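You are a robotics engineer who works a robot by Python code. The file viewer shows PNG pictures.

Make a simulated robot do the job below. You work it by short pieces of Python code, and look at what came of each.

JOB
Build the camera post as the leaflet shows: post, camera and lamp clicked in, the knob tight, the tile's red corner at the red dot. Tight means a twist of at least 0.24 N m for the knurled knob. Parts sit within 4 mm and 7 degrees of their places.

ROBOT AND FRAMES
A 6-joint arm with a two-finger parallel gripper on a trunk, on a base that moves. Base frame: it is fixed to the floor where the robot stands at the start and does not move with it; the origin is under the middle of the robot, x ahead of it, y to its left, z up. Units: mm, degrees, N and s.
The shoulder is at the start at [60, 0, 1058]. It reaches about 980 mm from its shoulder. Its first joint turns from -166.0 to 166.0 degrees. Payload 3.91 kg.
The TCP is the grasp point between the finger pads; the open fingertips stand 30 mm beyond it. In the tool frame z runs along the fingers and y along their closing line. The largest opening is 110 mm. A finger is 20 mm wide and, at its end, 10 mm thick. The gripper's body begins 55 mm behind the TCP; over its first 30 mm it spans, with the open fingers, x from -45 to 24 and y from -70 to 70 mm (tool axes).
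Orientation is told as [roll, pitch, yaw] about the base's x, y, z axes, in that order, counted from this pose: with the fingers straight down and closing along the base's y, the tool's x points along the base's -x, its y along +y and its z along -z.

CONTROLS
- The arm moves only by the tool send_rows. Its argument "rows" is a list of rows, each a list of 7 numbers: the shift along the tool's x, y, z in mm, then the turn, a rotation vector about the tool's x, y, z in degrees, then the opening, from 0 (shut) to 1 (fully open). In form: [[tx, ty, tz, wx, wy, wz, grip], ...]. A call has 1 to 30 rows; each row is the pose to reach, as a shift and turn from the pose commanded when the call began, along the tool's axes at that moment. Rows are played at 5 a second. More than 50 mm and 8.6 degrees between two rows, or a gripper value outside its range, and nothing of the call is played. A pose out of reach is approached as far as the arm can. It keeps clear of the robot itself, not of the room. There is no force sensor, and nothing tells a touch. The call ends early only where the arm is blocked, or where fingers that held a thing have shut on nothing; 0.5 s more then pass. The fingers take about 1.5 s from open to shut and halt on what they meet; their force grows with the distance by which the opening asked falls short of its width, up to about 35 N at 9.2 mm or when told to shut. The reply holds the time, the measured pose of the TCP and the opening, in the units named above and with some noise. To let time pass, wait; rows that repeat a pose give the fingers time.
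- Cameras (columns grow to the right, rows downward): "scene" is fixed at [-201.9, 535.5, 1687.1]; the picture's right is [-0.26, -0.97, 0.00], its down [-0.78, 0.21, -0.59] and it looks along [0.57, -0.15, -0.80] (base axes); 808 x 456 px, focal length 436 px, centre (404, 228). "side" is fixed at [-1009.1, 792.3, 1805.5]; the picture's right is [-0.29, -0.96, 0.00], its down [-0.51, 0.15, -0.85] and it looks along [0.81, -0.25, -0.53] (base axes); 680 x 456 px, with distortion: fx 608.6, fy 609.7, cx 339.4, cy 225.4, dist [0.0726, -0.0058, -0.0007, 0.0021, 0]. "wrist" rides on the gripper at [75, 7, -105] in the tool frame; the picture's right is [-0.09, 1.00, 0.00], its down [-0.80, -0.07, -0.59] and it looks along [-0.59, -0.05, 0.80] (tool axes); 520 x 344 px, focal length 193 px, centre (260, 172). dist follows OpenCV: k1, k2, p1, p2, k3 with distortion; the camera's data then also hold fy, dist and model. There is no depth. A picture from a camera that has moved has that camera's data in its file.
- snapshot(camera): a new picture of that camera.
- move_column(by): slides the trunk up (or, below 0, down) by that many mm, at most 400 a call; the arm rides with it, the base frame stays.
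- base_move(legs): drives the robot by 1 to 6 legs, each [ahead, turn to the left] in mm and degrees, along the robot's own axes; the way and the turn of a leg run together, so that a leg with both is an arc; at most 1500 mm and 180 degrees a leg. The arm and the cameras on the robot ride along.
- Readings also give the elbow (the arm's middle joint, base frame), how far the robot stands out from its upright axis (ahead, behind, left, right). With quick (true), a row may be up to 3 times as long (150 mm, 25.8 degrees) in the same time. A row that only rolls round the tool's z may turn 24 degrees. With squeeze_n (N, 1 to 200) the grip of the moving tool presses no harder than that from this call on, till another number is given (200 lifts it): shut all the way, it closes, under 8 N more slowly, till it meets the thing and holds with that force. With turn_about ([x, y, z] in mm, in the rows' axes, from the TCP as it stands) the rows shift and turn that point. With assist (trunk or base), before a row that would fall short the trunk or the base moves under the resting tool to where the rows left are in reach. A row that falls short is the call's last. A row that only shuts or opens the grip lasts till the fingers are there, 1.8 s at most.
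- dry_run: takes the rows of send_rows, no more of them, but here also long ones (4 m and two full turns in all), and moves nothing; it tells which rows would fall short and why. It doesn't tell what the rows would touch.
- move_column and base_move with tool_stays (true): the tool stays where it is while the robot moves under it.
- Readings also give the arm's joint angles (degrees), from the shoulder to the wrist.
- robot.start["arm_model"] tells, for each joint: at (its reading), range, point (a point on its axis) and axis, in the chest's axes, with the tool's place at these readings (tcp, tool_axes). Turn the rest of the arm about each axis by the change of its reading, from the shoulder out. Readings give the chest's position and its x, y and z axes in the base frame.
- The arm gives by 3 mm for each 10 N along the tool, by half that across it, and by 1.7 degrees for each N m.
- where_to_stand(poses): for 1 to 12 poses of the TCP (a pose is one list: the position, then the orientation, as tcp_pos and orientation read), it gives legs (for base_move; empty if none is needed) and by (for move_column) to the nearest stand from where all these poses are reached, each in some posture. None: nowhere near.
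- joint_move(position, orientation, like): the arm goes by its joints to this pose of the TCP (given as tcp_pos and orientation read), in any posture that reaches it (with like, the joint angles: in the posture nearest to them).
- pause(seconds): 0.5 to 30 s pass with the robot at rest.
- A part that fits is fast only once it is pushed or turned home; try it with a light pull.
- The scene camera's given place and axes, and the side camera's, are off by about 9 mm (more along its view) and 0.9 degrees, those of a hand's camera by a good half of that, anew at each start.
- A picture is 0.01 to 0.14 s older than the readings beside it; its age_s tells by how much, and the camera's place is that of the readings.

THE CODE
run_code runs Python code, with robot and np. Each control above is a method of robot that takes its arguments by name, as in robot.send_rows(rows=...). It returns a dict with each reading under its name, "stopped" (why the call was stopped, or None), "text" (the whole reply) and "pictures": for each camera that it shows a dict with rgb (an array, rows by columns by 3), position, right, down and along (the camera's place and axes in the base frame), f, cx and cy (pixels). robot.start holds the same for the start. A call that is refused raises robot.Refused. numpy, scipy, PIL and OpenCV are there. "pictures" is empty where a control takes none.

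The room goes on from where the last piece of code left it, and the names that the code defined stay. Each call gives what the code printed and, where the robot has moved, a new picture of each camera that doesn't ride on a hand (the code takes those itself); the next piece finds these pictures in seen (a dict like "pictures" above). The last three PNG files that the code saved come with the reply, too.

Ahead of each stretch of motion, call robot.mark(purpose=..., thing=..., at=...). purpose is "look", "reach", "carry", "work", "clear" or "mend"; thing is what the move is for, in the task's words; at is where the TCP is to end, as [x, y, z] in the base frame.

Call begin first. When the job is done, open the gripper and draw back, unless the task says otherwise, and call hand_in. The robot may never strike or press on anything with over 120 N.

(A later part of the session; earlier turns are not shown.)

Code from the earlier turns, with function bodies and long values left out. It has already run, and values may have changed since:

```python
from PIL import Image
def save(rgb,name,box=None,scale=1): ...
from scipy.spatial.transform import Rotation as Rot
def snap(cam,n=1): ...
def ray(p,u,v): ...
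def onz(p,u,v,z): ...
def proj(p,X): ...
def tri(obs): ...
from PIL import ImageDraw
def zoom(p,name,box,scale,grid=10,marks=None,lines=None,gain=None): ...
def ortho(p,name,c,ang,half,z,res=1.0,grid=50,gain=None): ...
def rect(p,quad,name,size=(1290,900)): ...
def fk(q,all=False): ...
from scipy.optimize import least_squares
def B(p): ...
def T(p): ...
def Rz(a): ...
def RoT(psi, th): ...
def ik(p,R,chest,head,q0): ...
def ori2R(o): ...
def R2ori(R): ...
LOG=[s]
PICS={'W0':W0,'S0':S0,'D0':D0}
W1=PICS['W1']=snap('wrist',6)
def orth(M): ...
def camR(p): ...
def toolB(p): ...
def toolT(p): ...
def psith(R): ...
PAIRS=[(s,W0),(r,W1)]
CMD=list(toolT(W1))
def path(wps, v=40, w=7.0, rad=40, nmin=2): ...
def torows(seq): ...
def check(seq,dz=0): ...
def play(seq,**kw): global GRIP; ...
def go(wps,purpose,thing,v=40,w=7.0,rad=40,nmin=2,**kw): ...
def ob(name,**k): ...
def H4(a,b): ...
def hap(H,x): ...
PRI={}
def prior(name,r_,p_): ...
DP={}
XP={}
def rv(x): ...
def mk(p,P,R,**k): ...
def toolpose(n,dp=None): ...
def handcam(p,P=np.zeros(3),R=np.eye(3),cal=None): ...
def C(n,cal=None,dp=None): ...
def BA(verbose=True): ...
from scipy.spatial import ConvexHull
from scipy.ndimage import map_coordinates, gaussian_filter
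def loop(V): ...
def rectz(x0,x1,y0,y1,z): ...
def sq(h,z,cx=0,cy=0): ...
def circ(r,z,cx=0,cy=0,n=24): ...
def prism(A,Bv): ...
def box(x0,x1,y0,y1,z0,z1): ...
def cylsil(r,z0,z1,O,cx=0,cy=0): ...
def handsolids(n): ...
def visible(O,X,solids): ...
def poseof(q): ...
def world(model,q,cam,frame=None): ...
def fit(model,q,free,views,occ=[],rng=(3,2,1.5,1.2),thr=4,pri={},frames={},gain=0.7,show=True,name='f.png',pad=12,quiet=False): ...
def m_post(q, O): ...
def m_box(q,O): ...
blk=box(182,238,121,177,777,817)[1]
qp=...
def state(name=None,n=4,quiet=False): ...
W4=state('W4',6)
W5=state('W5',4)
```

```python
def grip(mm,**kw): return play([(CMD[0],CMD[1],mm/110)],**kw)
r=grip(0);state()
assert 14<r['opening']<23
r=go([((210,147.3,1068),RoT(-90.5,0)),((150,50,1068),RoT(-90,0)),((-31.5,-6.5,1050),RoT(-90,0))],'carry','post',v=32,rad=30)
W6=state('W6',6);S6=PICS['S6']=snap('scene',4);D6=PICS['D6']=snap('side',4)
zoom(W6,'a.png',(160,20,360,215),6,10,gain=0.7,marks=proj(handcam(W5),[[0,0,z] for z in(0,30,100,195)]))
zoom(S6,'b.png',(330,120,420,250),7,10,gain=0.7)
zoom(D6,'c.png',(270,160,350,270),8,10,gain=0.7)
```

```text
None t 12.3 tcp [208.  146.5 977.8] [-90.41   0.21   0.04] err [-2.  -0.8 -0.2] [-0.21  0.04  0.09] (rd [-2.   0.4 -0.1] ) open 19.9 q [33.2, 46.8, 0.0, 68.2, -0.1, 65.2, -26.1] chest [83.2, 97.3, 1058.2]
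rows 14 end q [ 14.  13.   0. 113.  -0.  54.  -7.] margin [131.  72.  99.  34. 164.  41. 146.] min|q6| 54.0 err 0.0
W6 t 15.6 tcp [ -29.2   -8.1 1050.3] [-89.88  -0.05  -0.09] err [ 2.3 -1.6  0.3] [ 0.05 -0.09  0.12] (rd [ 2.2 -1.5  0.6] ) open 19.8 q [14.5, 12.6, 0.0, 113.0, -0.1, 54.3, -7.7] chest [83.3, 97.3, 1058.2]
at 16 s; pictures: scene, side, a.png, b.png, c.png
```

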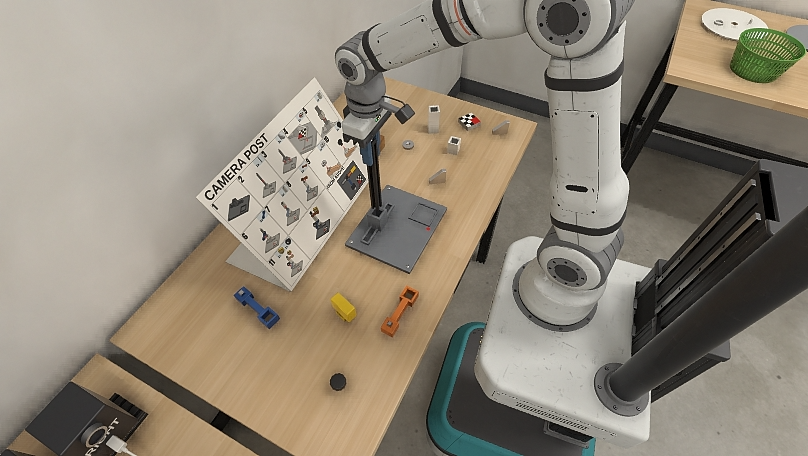

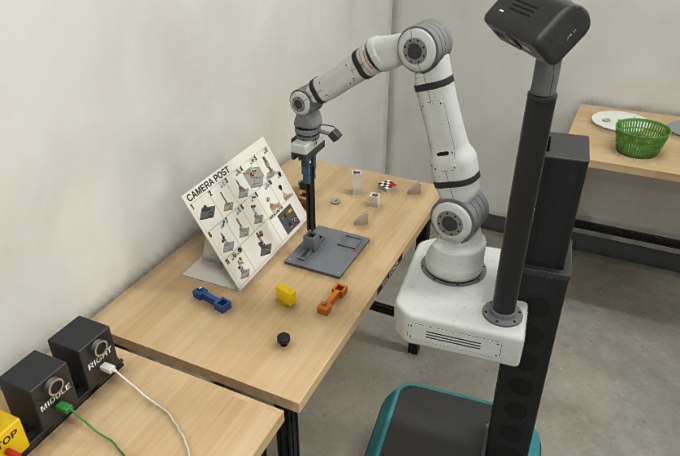

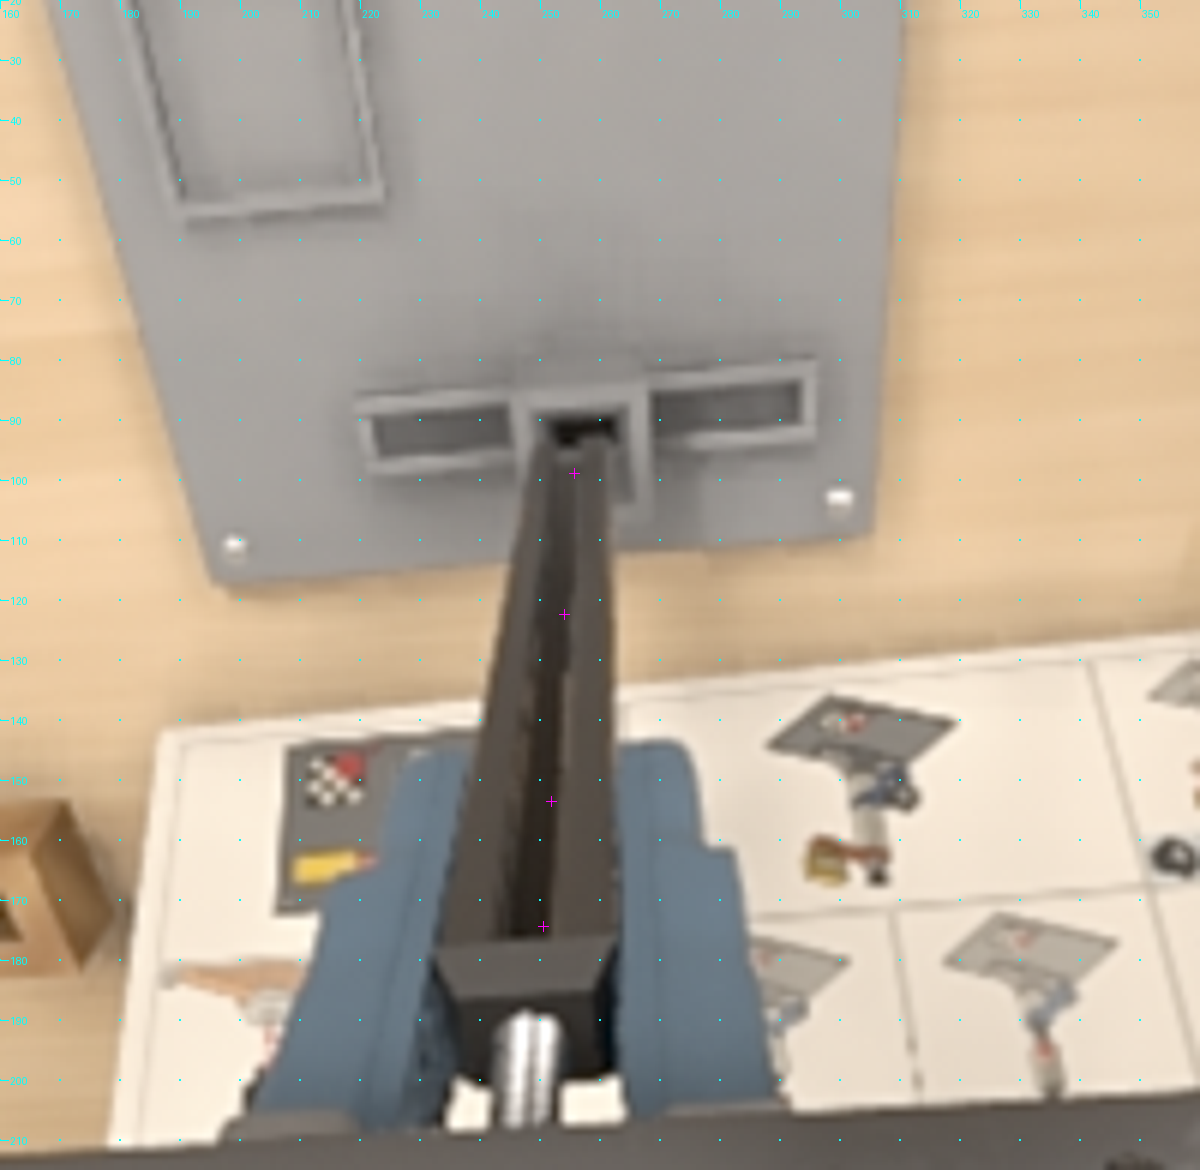

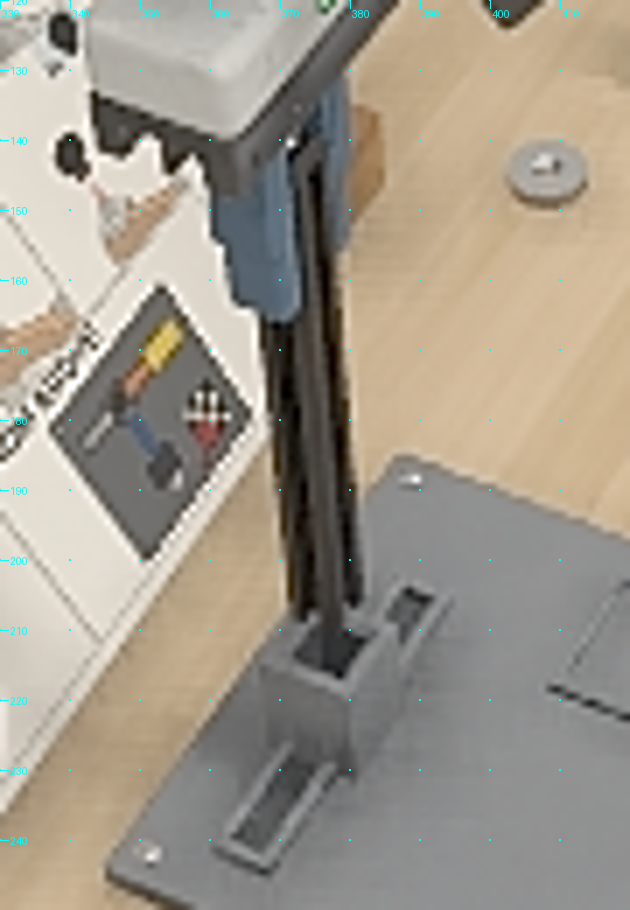

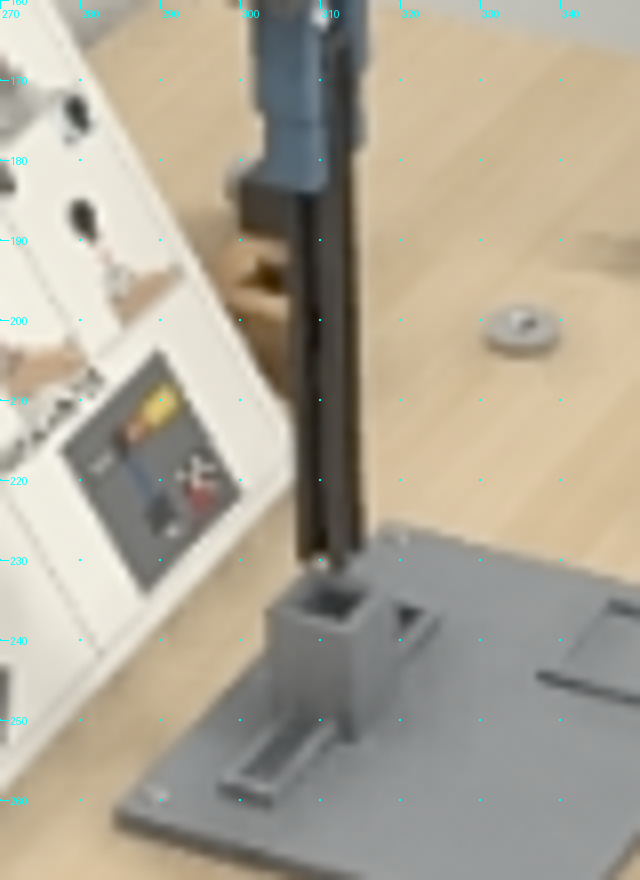

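```python
ob('plBR',W6=(195.6,117.3));ob('plBL',W6=(305.6,108.7));ob('leafBR',W6=(186.7,141.6));ob('faFR',W6=(207.7,144.2));ob('faBR',W6=(205.8,172.6))
ob('wbFR',W5=(232,87.3));ob('wbBL',W5=(275.3,124.7),W6=(173.6,182));ob('wbFLb',W5=(272.6,78.5),W6=(171.2,153.2))
BA(False)
def m_plate(q,O):  # origin: socket axis on the plate's top
    E=loop(rectz(q['x0'],q['x1'],q['y0'],q['y1'],0));e,S=box(-q['h'],q['h'],-q['h'],q['h'],0,q['H']);E+=e;S=[S]
    E+=loop(sq(q['hi'],q['H']))
    for sg in(1,-1):
        e,s_=box(sg*q['h'],sg*q['so'],-q['wo'],q['wo'],0,q['sh']);E+=e[4:8];S.append(s_);E+=loop(rectz(sg*q['h'],sg*q['si'],-q['wi'],q['wi'],q['sh']))[:3]
    E+=loop(sq(q['pi'],q['ph'],q['px'],q['py']))+loop(sq(q['po'],q['ph'],q['px'],q['py']))
    return E,S
for uv in [(219,88),(222,90),(222.5,97),(293.5,83),(293.7,90.5),(296,80.5)]: print(onz(C('W6'),*uv,794).round(1))
for uv in [(129.8,27.3),(161.8,28.3),(139.6,63),(169.2,63.8)]: print(onz(C('W1'),*uv,792).round(1))
P6,R6=toolpose('W6');held=box(-11,11,-11,11,-20,200)[1]@R6.T+P6
ql=dict(x=-31.7,y=-7.1,z=788,yaw=0,x0=-90,x1=130,y0=-135,y1=45,h=18,H=50,hi=13,so=70,si=66,wo=10,wi=6.3,sh=6,px=85,py=-87,pi=26.5,po=30,ph=4)
ql=fit(m_plate,ql,[k for k in ql],['W0','W1','W3','W6'],occ=[held],rng=(2,1.5,1,1),pri=dict(ph=1,sh=2),name='a.png')
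qh=fit(m_post,dict(qp,x=-29,y=-8.5,z=1073,yaw=0,h=9.6,L=220,ci=2.5,c=5,r=3.8),['x','y','rx','ry'],['W6','S6','D6'],gain=0.7,rng=(2,1.5,1))
P,R=poseof(qh);print('foot',P+R@[0,0,-220],'tool',P6)
qh2=fit(m_post,qh,['x','ry'],['W6'],gain=0.7,rng=(2,1.5,1),show=False);P,R=poseof(qh2);print('foot',P+R@[0,0,-220])
```

```text
{'m': array([10.31,  7.54, -9.31,  0.16,  0.18, -0.46]), 'S': array([-1.55, -0.61, -7.  ,  0.5 ,  0.6 , -0.26]), 'D': array([-1.57, -7.03,  6.05,  0.42,  0.08,  0.17]), 'f': array([-0.18, -0.17, -0.01]), 'fing': array([ 9.28, 29.09])} sd mount [0.66 0.49 1.14 0.09 0.14 0.08]
D0 rms 0.2 8 []
S0 rms 0.21 12 []
W0 rms 0.22 9 [-0.26  0.36  0.22  0.06  0.03  0.03]
W1 rms 0.19 18 [-0.24 -0.12  0.18 -0.   -0.    0.01]
W2 rms 0.18 11 [ 1.   -0.61 -0.72 -0.01  0.   -0.05]
W3 rms 0.22 18 [-0.02  0.11  0.56 -0.04  0.03  0.01]
W4 rms 0.2 7 [ 0.07 -0.21 -0.34  0.01 -0.07 -0.01]
W5 rms 0.13 3 [-0.08  0.33 -0.09  0.01 -0.    0.01]
W6 rms 0.14 7 [-0.15  0.11  0.11  0.01  0.01 -0.  ]
[ 38.4 -15.1 794. ]
[ 33.7 -11.2 794. ]
[ 35.1   1.  794. ]
[-95.8 -13.  794. ]
[-96.5  -0.3 794. ]
[-100.1  -16.8  794. ]
[  74.9 -123.   792. ]
[  22.5 -123.7  792. ]
[ 75.9 -71.4 792. ]
[ 22.7 -72.1 792. ]
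x=-31.41(0.06) y=-7.30(0.04) z=789.10(0.11) yaw=-0.06(0.03) x0=-90.03(0.10) x1=130.03(0.08) y0=-135.34(0.08) y1=45.10(0.11) h=18.12(0.04) H=51.18(0.26) hi=12.90(0.09) so=68.54(0.12) si=64.10(0.14) wo=11.20(0.05) wi=6.33(0.05) sh=9.37(0.16) px=82.60(0.08) py=-88.30(0.07) pi=28.78(0.04) po=28.78(0.04) ph=2.09(0.15) | n 2236 med px 0.15
x=-29.89(0.09) y=-8.80(0.07) rx=0.84(0.05) ry=-0.49(0.04) | n 454 med px 0.21
foot [-27.9876277   -5.58563516 853.03167315] tool [ -29.37457234   -7.97912921 1050.45563071]
x=-29.83(0.10) ry=-0.46(0.05) | n 181 med px 0.19
foot [-28.04600695  -5.58563026 853.03066706]
at 16 s; pictures: a.png, f.png
```

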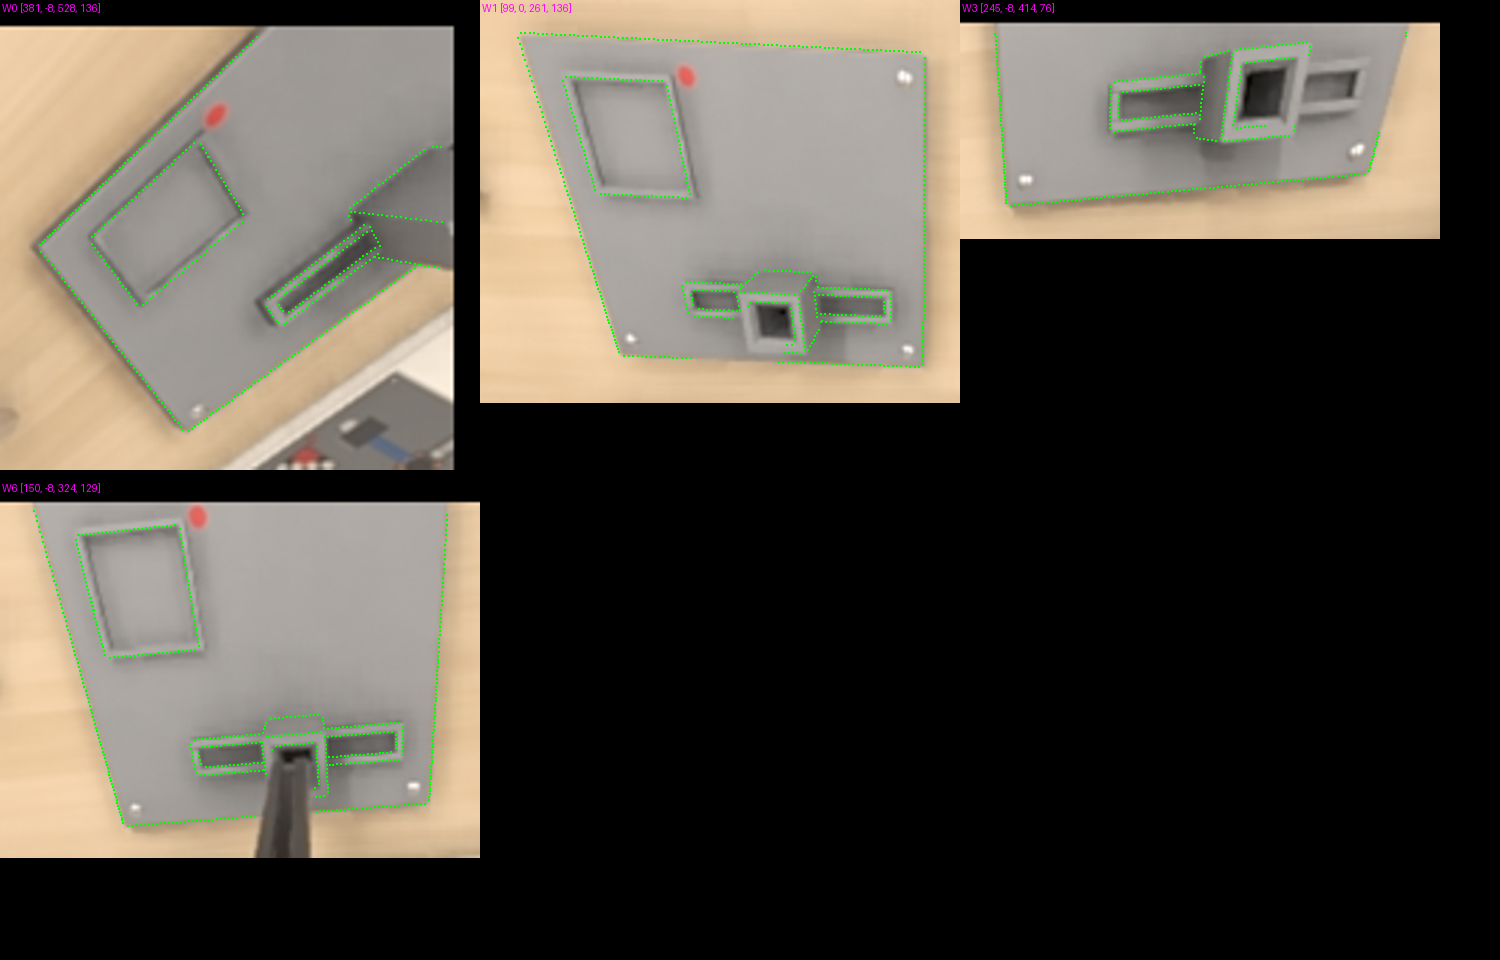

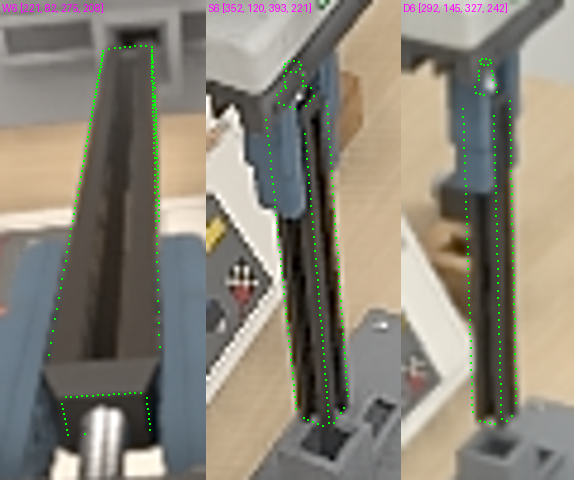

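```python
Rp=rv([-0.6,0.4,0])@RoT(-90,0)
r=go([((-33.3,-6.3,1040),Rp)],'carry','post',v=10,nmin=3)
W7=state('W7',4);S7=PICS['S7']=snap('scene',3);D7=PICS['D7']=snap('side',3)
P7,R7=toolpose('W7')
qh=fit(m_post,dict(qh,x=P7[0]-.3,y=P7[1]-.6,z=P7[2]+22.5,rx=.2,ry=-.1),['x','y','rx','ry'],['W7','S7','D7'],gain=0.7,rng=(2,1.5,1))
P,R=poseof(qh);print('foot',P+R@[0,0,-220],'tool',P7)
zoom(W7,'a.png',(215,60,305,130),10,10,gain=0.7,lines=[proj(C('W7'),sq(12.9,840,-31.4,-7.3)[[0,1,2,3,0]])])
```

```text
rows 3 end q [ 14.  14.   0. 113.   0.  54.  -7.] margin [150.  97.  99.  34. 164.  61. 165.] min|q6| 54.0 err 0.0
W7 t 16.6 tcp [ -34.3   -5.9 1040. ] [-89.88   0.24   0.4 ] err [-1.   0.4  0. ] [ 0.36 -0.    0.12] (rd [-0.5  0.8 -0.3] ) open 19.8 q [14.1, 13.6, 0.0, 113.5, 0.4, 53.0, -7.7] chest [83.3, 97.5, 1058.2]
x=-34.66(0.09) y=-6.64(0.07) rx=0.06(0.05) ry=0.12(0.04) | n 445 med px 0.21
foot [-35.11575763  -6.4192178  842.54933876] tool [ -34.3233904    -5.92591608 1040.04876293]
at 17 s; pictures: scene, side, f.png, a.png
```

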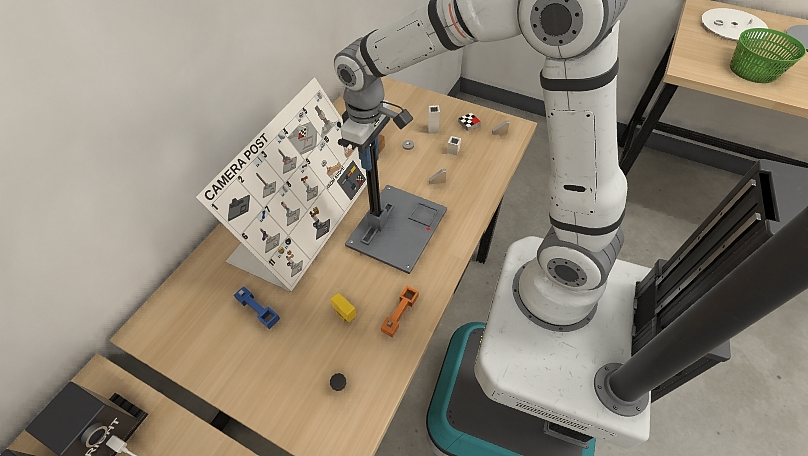

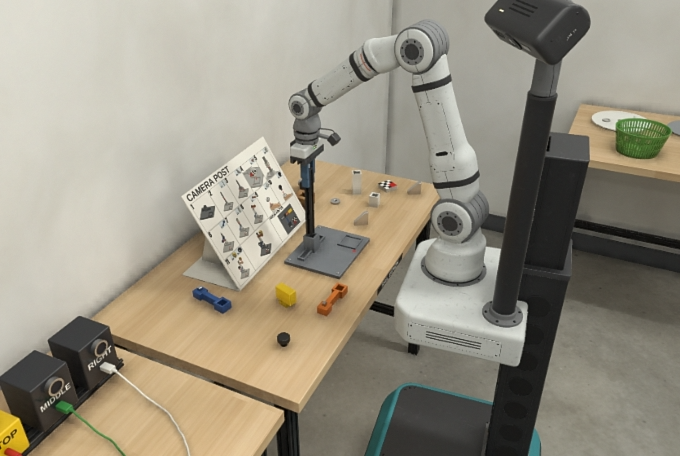

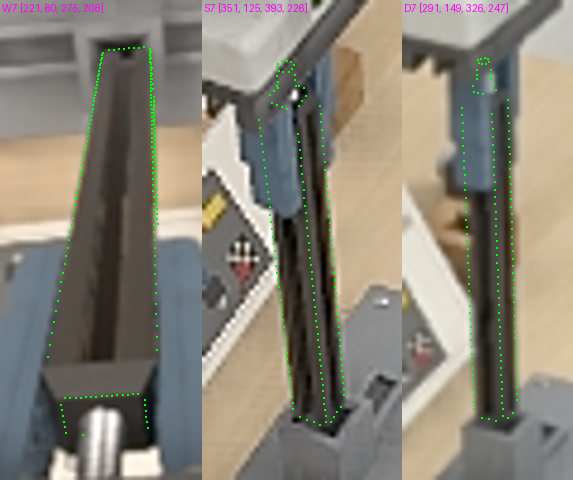

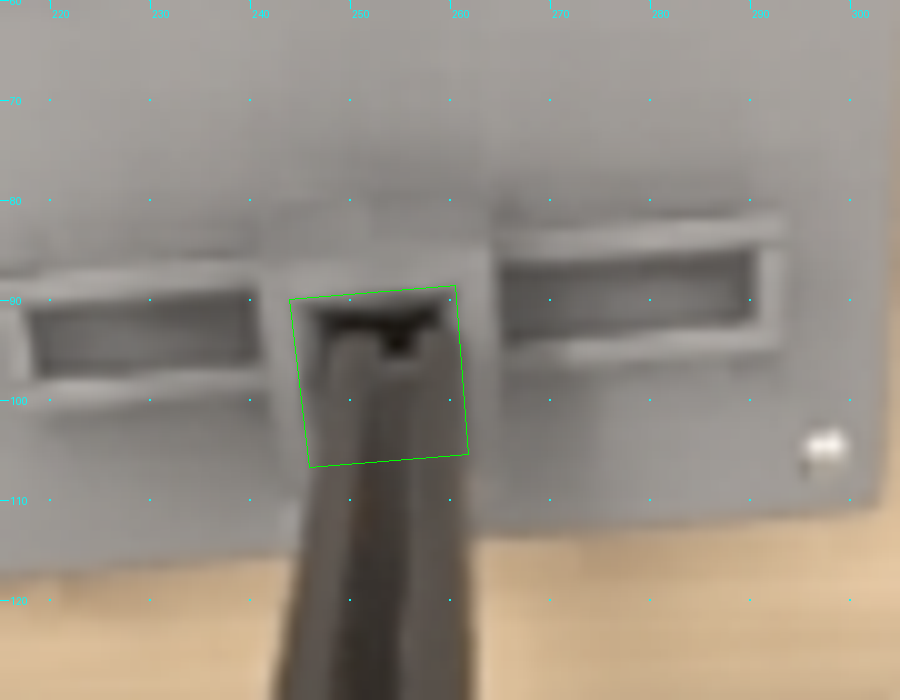

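```python
r=go([((-30.3,-7.0,1038.5),Rp),((-30.3,-7.0,1028),Rp)],'carry','post',v=4,nmin=3,rad=2)
state();e=PRI['Wtmp'][0]-CMD[0]
if e[2]<2.5:
    r=go([((-30.3,-7.0,996),Rp)],'carry','post',v=10,nmin=3)
W8=state('W8',4);S8=PICS['S8']=snap('scene',3)
zoom(W8,'a.png',(190,70,330,215),7,10,gain=0.7)
zoom(S8,'b.png',(330,120,420,250),7,10,gain=0.7)
```

```text
rows 6 end q [ 14.  15.   0. 114.   0.  52.  -8.] margin [150.  98.  99.  33. 164.  62. 164.] min|q6| 52.0 err 0.0
None t 18.0 tcp [ -31.4   -7.6 1028.4] [-89.92   0.38   0.3 ] err [-1.1 -0.6  0.4] [ 0.22 -0.1   0.08] (rd [-0.6 -0.5  0.7] ) open 19.8 q [14.5, 14.5, 0.0, 114.3, 0.3, 51.5, -7.9] chest [83.3, 97.5, 1058.1]
rows 5 end q [ 14.  17.   0. 116.   0.  47.  -8.] margin [150.  99.  99.  31. 164.  64. 164.] min|q6| 47.0 err 0.0
W8 t 19.4 tcp [-29.7  -8.4 994.8] [-90.     0.28   0.46] err [ 0.6 -1.4 -1.2] [0.32 0.06 0.  ] (rd [ 0.7 -0.5 -1.9] ) open 19.8 q [14.7, 17.3, 0.0, 116.5, 0.6, 46.5, -8.3] chest [83.1, 97.4, 1058.2]
at 19 s; pictures: scene, side, a.png, b.png
```

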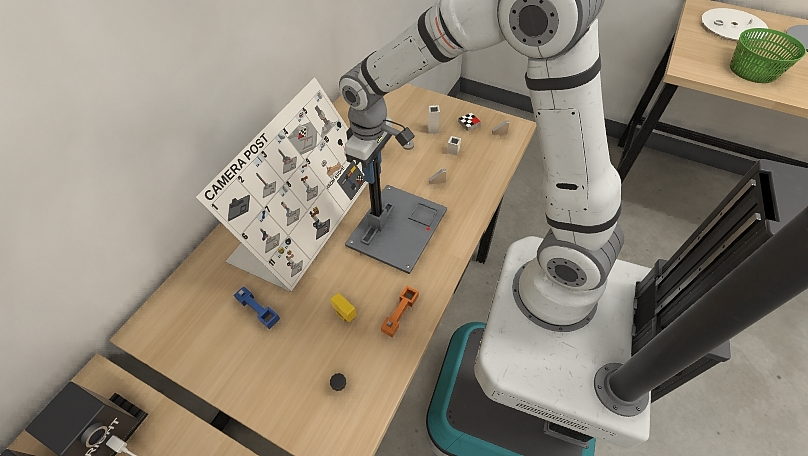

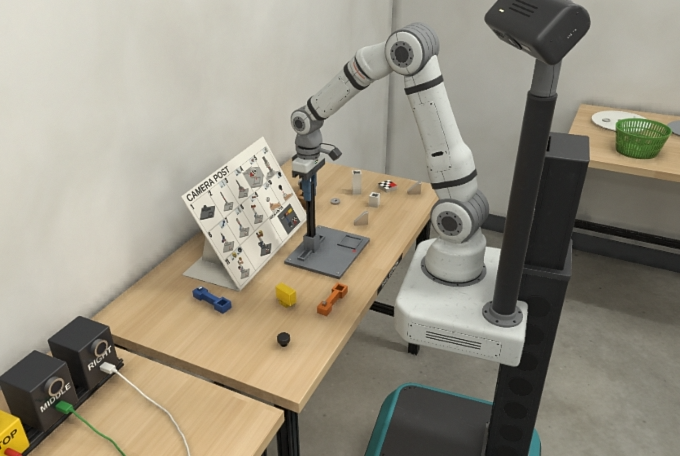

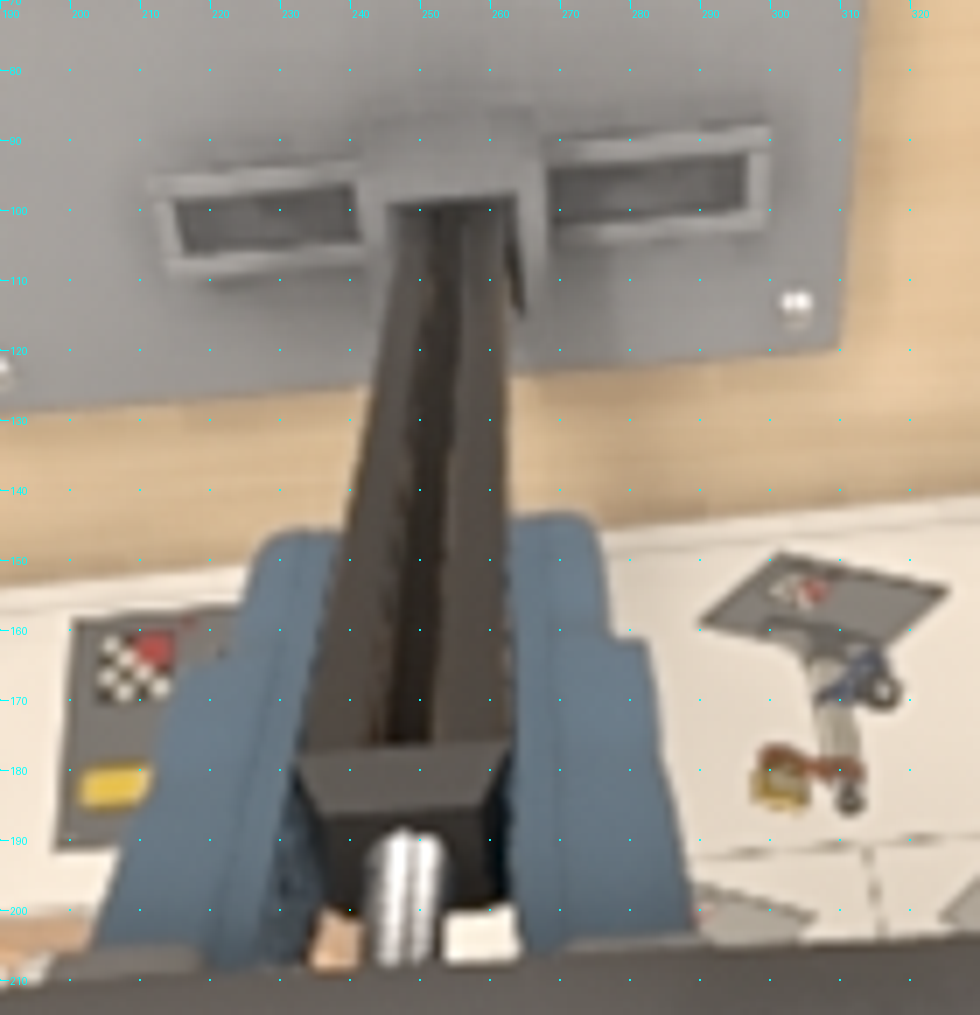

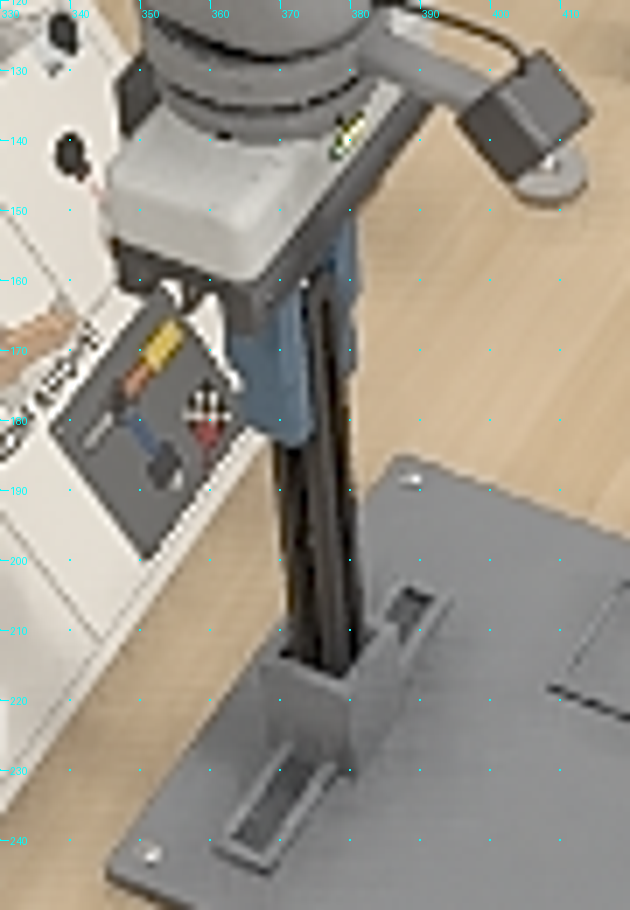

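```python
robot.mark(purpose='work',thing='post',at=list(map(float,B((-31,-7,985)).round(1))))
for z in (984,977):
    r=go([((-31.0,-6.8,z),Rp)],None,None,v=5,nmin=2);state('Wp%d'%z,2);e=PRI['Wp%d'%z][0]-CMD[0]
    if e[2]>9: break
zoom(PICS['Wp%d'%z],'a.png',(190,70,330,215),7,10,gain=0.7)
```

```text
rows 5 end q [ 14.  19.   0. 117.   0.  45.  -8.] margin [150.  99.  99.  30. 164.  68. 164.] min|q6| 45.0 err 0.0
Wp984 t 20.6 tcp [-30.7  -8.1 984.2] [-90.05   0.27   0.46] err [ 0.3 -1.3  0.2] [ 0.33  0.06 -0.05] (rd [-0.3 -0.7  0.2] ) open 19.8 q [14.6, 18.4, 0.0, 117.0, 0.6, 45.0, -8.2] chest [83.0, 97.2, 1058.2]
rows 3 end q [ 14.  19.   0. 117.   0.  44.  -8.] margin [150.  99.  99.  30. 164.  70. 164.] min|q6| 44.0 err 0.0
Wp977 t 21.5 tcp [-31.3  -7.7 982.8] [-89.92   0.43   0.14] err [-0.3 -0.9  5.8] [ 0.17 -0.26  0.08] (rd [-0.4 -0.2  5.5] ) open 19.8 q [14.3, 18.7, 0.0, 116.9, 0.1, 44.9, -7.6] chest [80.2, 98.6, 1057.7]
at 22 s; pictures: scene, side, a.png
```

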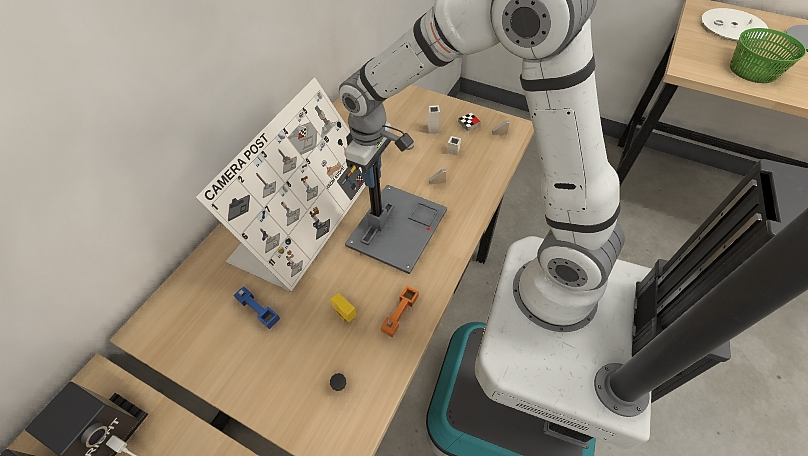

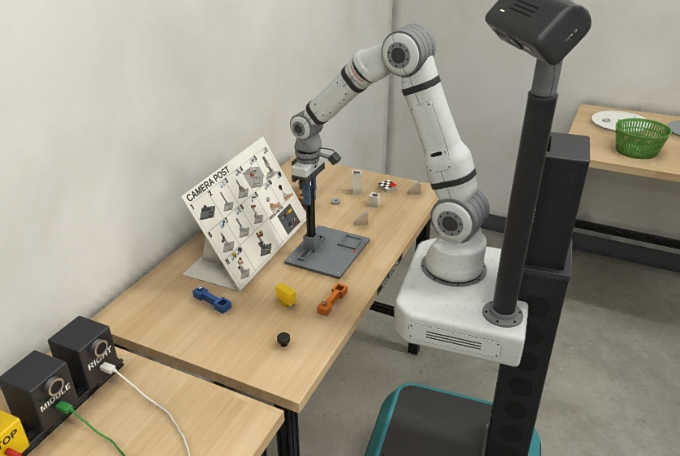

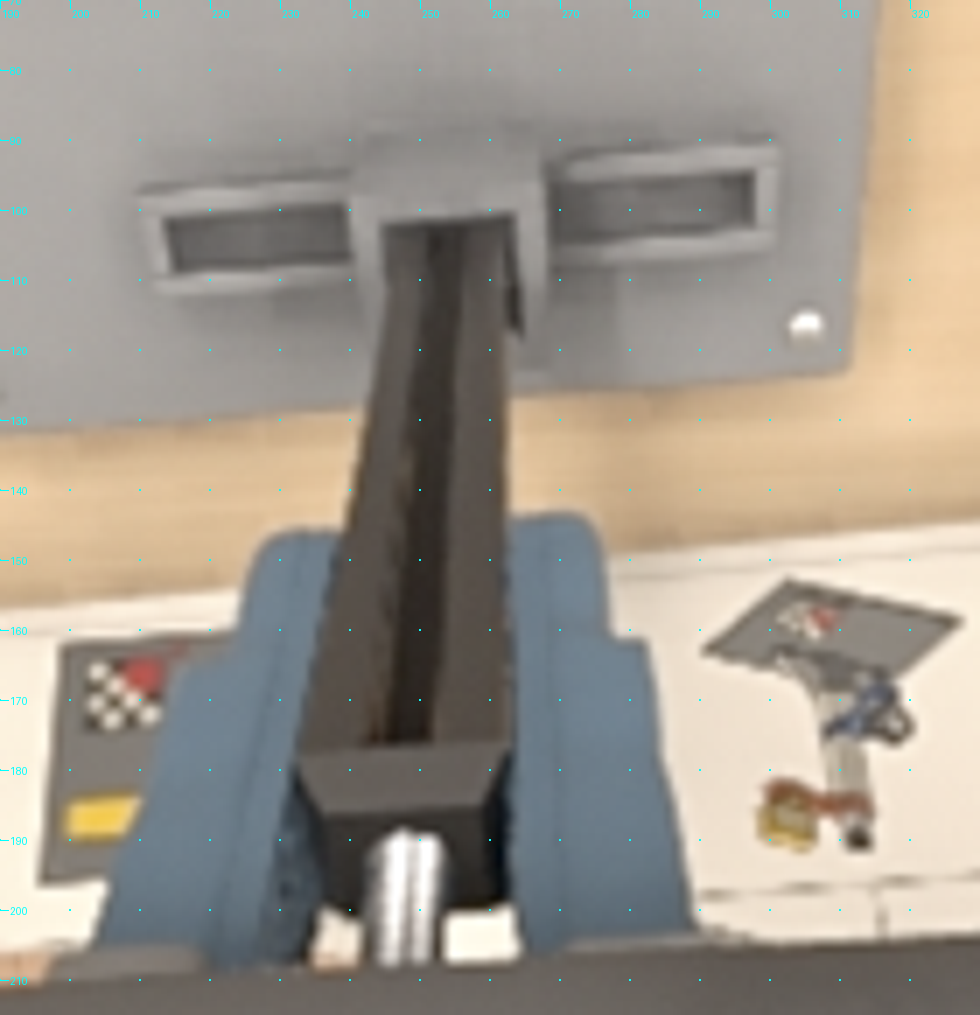

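```python
r=go([((-31.0,-6.8,972.5),Rp)],None,None,v=5,nmin=2);a=state('Wp972',2);print(r['text'])
zoom(a,'a.png',(190,70,330,215),5,10,gain=0.7)
zc=PRI['Wp972'][0][2]
if zc>981.3:
    r=go([((-31.0,-6.8,zc+3.0),Rp)],None,None,v=5,nmin=3);a=state('Wpull',2);print(r['text'])
    zoom(a,'b.png',(190,70,330,215),5,10,gain=0.7)
```

```text
rows 3 end q [ 15.  20.   0. 117.   0.  44.  -8.] margin [149.  98.  99.  30. 164.  71. 164.] min|q6| 44.0 err 0.0
Wp972 t 22.3 tcp [-31.1  -7.7 982.8] [-89.91   0.43   0.14] err [-0.1 -0.9 10.3] [ 0.17 -0.26  0.09] (rd [-0.2 -0.2 10. ] ) open 19.8 q [14.3, 18.8, 0.0, 116.8, 0.1, 45.0, -7.7] chest [80.5, 98.2, 1058.1]
clock: 22.3
tcp_pos: [457.1, 437.7, 982.5]
orientation: [0.2, 0.4, 48.1]
opening: 19.8
joint angles: [14.3, 18.8, 0.0, 116.8, 0.1, 45.0, -7.7]
elbow: [242.4, 254.6, 1425.3]
joints allow a turn about the tool's z of: [180.0, -160.0]
trunk travel left (down, up): [-483.0, 127.0]
robot x, y, heading: [82.0, 96.8, 54.9]
stands out: [549.0, 260.0, 281.0, 263.0]
chest position: [80.5, 98.2, 1058.1]
chest axes: [[0.5765, 0.8171, 0.0015], [-0.8171, 0.5765, -0.0007], [-0.0014, -0.0008, 1.0]]
rows 5 end q [ 15.  19.   0. 116.   0.  46.  -8.] margin [149.  98.  99.  30. 164.  69. 164.] min|q6| 44.0 err 0.0
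Wpull t 23.5 tcp [-31.2  -7.6 982.8] [-89.91   0.44   0.14] err [-0.2 -0.8 -3. ] [ 0.16 -0.26  0.09] (rd [-0.3 -0.1 -3.3] ) open 19.8 q [14.3, 18.4, 0.0, 117.1, 0.1, 45.0, -7.7] chest [83.0, 99.2, 1057.5]
clock: 23.5
tcp_pos: [457.1, 437.8, 982.5]
orientation: [0.2, 0.4, 48.1]
opening: 19.8
joint angles: [14.3, 18.4, 0.0, 117.1, 0.1, 45.0, -7.7]
elbow: [238.9, 256.1, 1427.0]
joints allow a turn about the tool's z of: [180.0, -160.0]
trunk travel left (down, up): [-483.0, 127.0]
robot x, y, heading: [82.0, 96.8, 54.9]
stands out: [550.0, 260.0, 280.0, 263.0]
chest position: [83.0, 99.2, 1057.5]
chest axes: [[0.5765, 0.8171, -0.0004], [-0.8171, 0.5765, -0.0001], [0.0002, 0.0004, 1.0]]
at 24 s; pictures: scene, side, a.png, b.png
```

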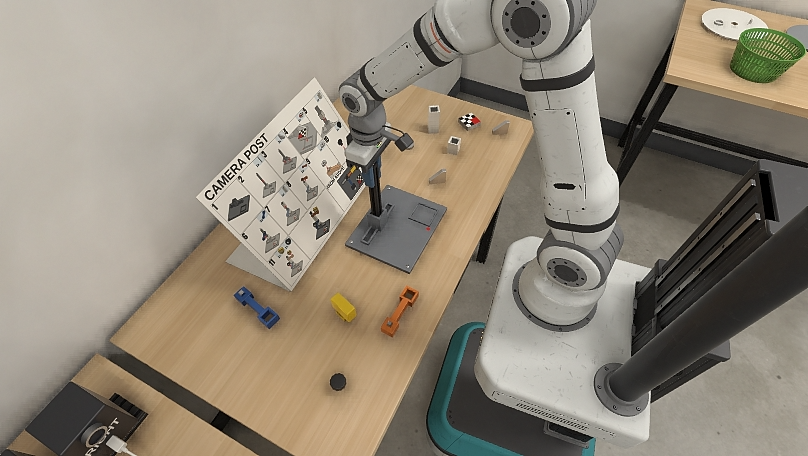

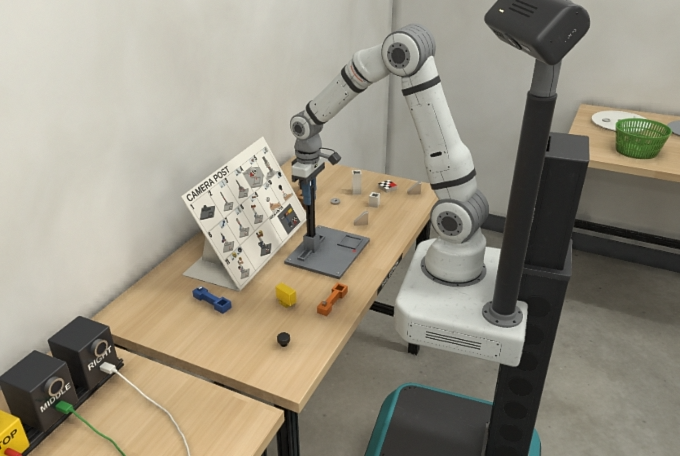

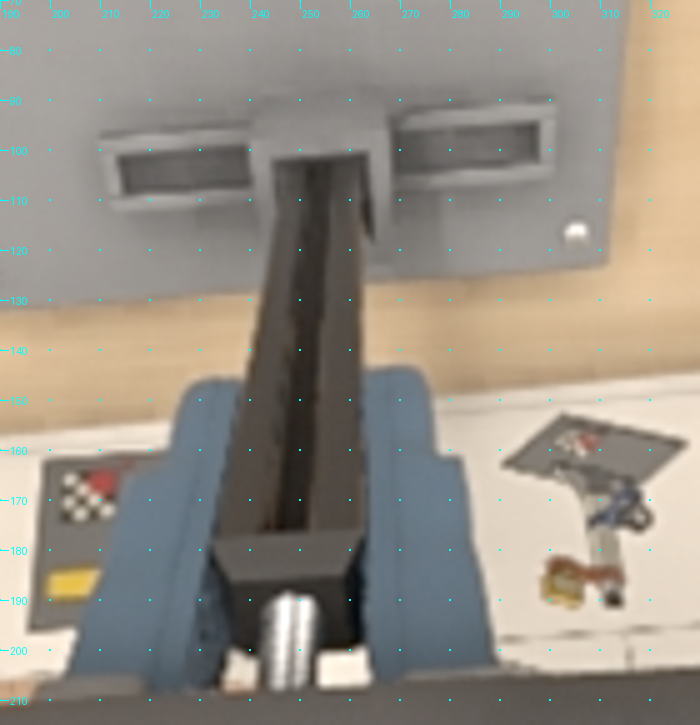

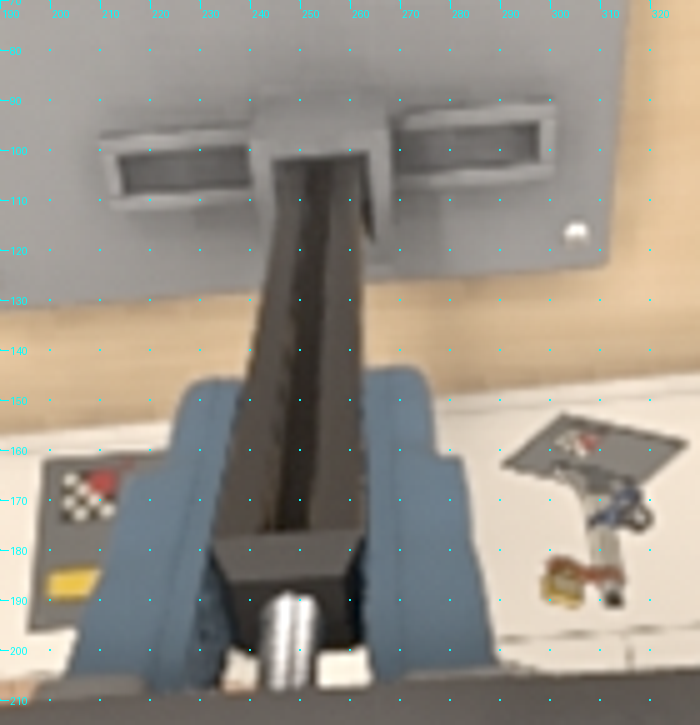

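```python
ZT=778.5;PX,PY=-31.3,-7.4
def m_gus(q,O):  # origin: bottom of the tall edge, +x points away from the gusset
    pr=np.array([[0,0],[-q['L'],0],[-q['L'],q['b']],[-q['a'],q['H']],[0,q['H']]])
    E,S=prism(*[np.c_[pr[:,0],np.full(5,y),pr[:,1]] for y in(-q['t']/2,q['t']/2)]);return E,[S]
print(tri([(C('S0'),444,170),(C('W0'),375,127),(C('W1'),56,47)]),tri([(C('S0'),429.3,180),(C('W1'),96.5,68)]))
print(tri([(C('S0'),507.5,121.5),(C('W0'),260.5,186)]),onz(C('S0'),492.5,131,790),onz(C('W0'),275,179,790))
zoom(W1,'a.png',(0,25,120,135),8,10)
```

```text
(array([185.9, -92.4, 822.8]), [0.6, 0.6, 1.0]) (array([158.3, -61. , 793.4]), [1.5, 1.5])
(array([ 449. , -179.8,  822.6]), [0.6, 0.6]) [ 427.05646802 -146.63256208  790.        ] [ 429.16187236 -146.69066727  790.        ]
at 24 s; pictures: a.png
```

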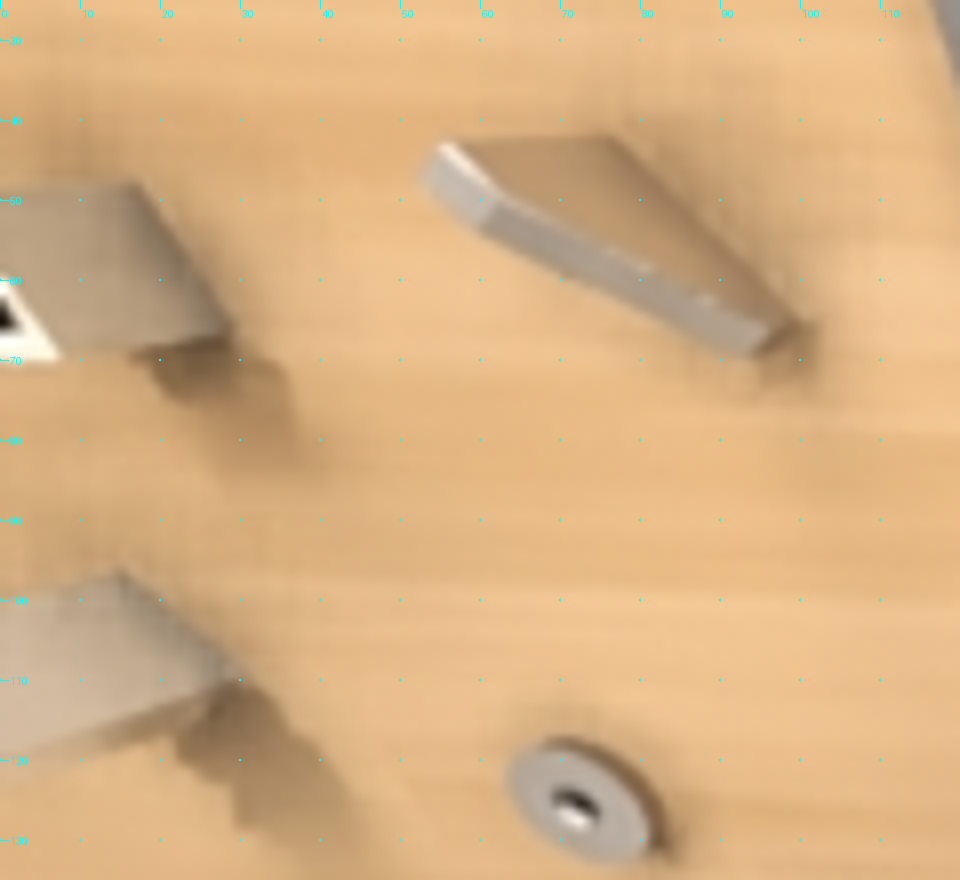

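```python
g1=dict(x=188,y=-96,z=ZT,yaw=-55,L=44,H=45,a=8,b=12,t=10)
g1=fit(m_gus,g1,['x','y','yaw','L','H','a','b','t'],['W0','W1','W6','W8','Wpull','S0'],pri=dict(a=2,b=2,t=2),name='a.png')
g2=fit(m_gus,dict(g1,x=451,y=-183,yaw=-57),['x','y','yaw'],['W0','S0','D0'],name='b.png')
```

```text
x=188.86(0.16) y=-95.87(0.09) yaw=-53.99(0.31) L=44.66(0.17) H=41.98(0.19) a=10.64(0.14) b=11.86(0.36) t=11.94(0.13) | n 599 med px 0.18
x=453.82(0.50) y=-183.91(0.33) yaw=-56.43(1.19) | n 129 med px 0.22
at 24 s; pictures: a.png, b.png
```

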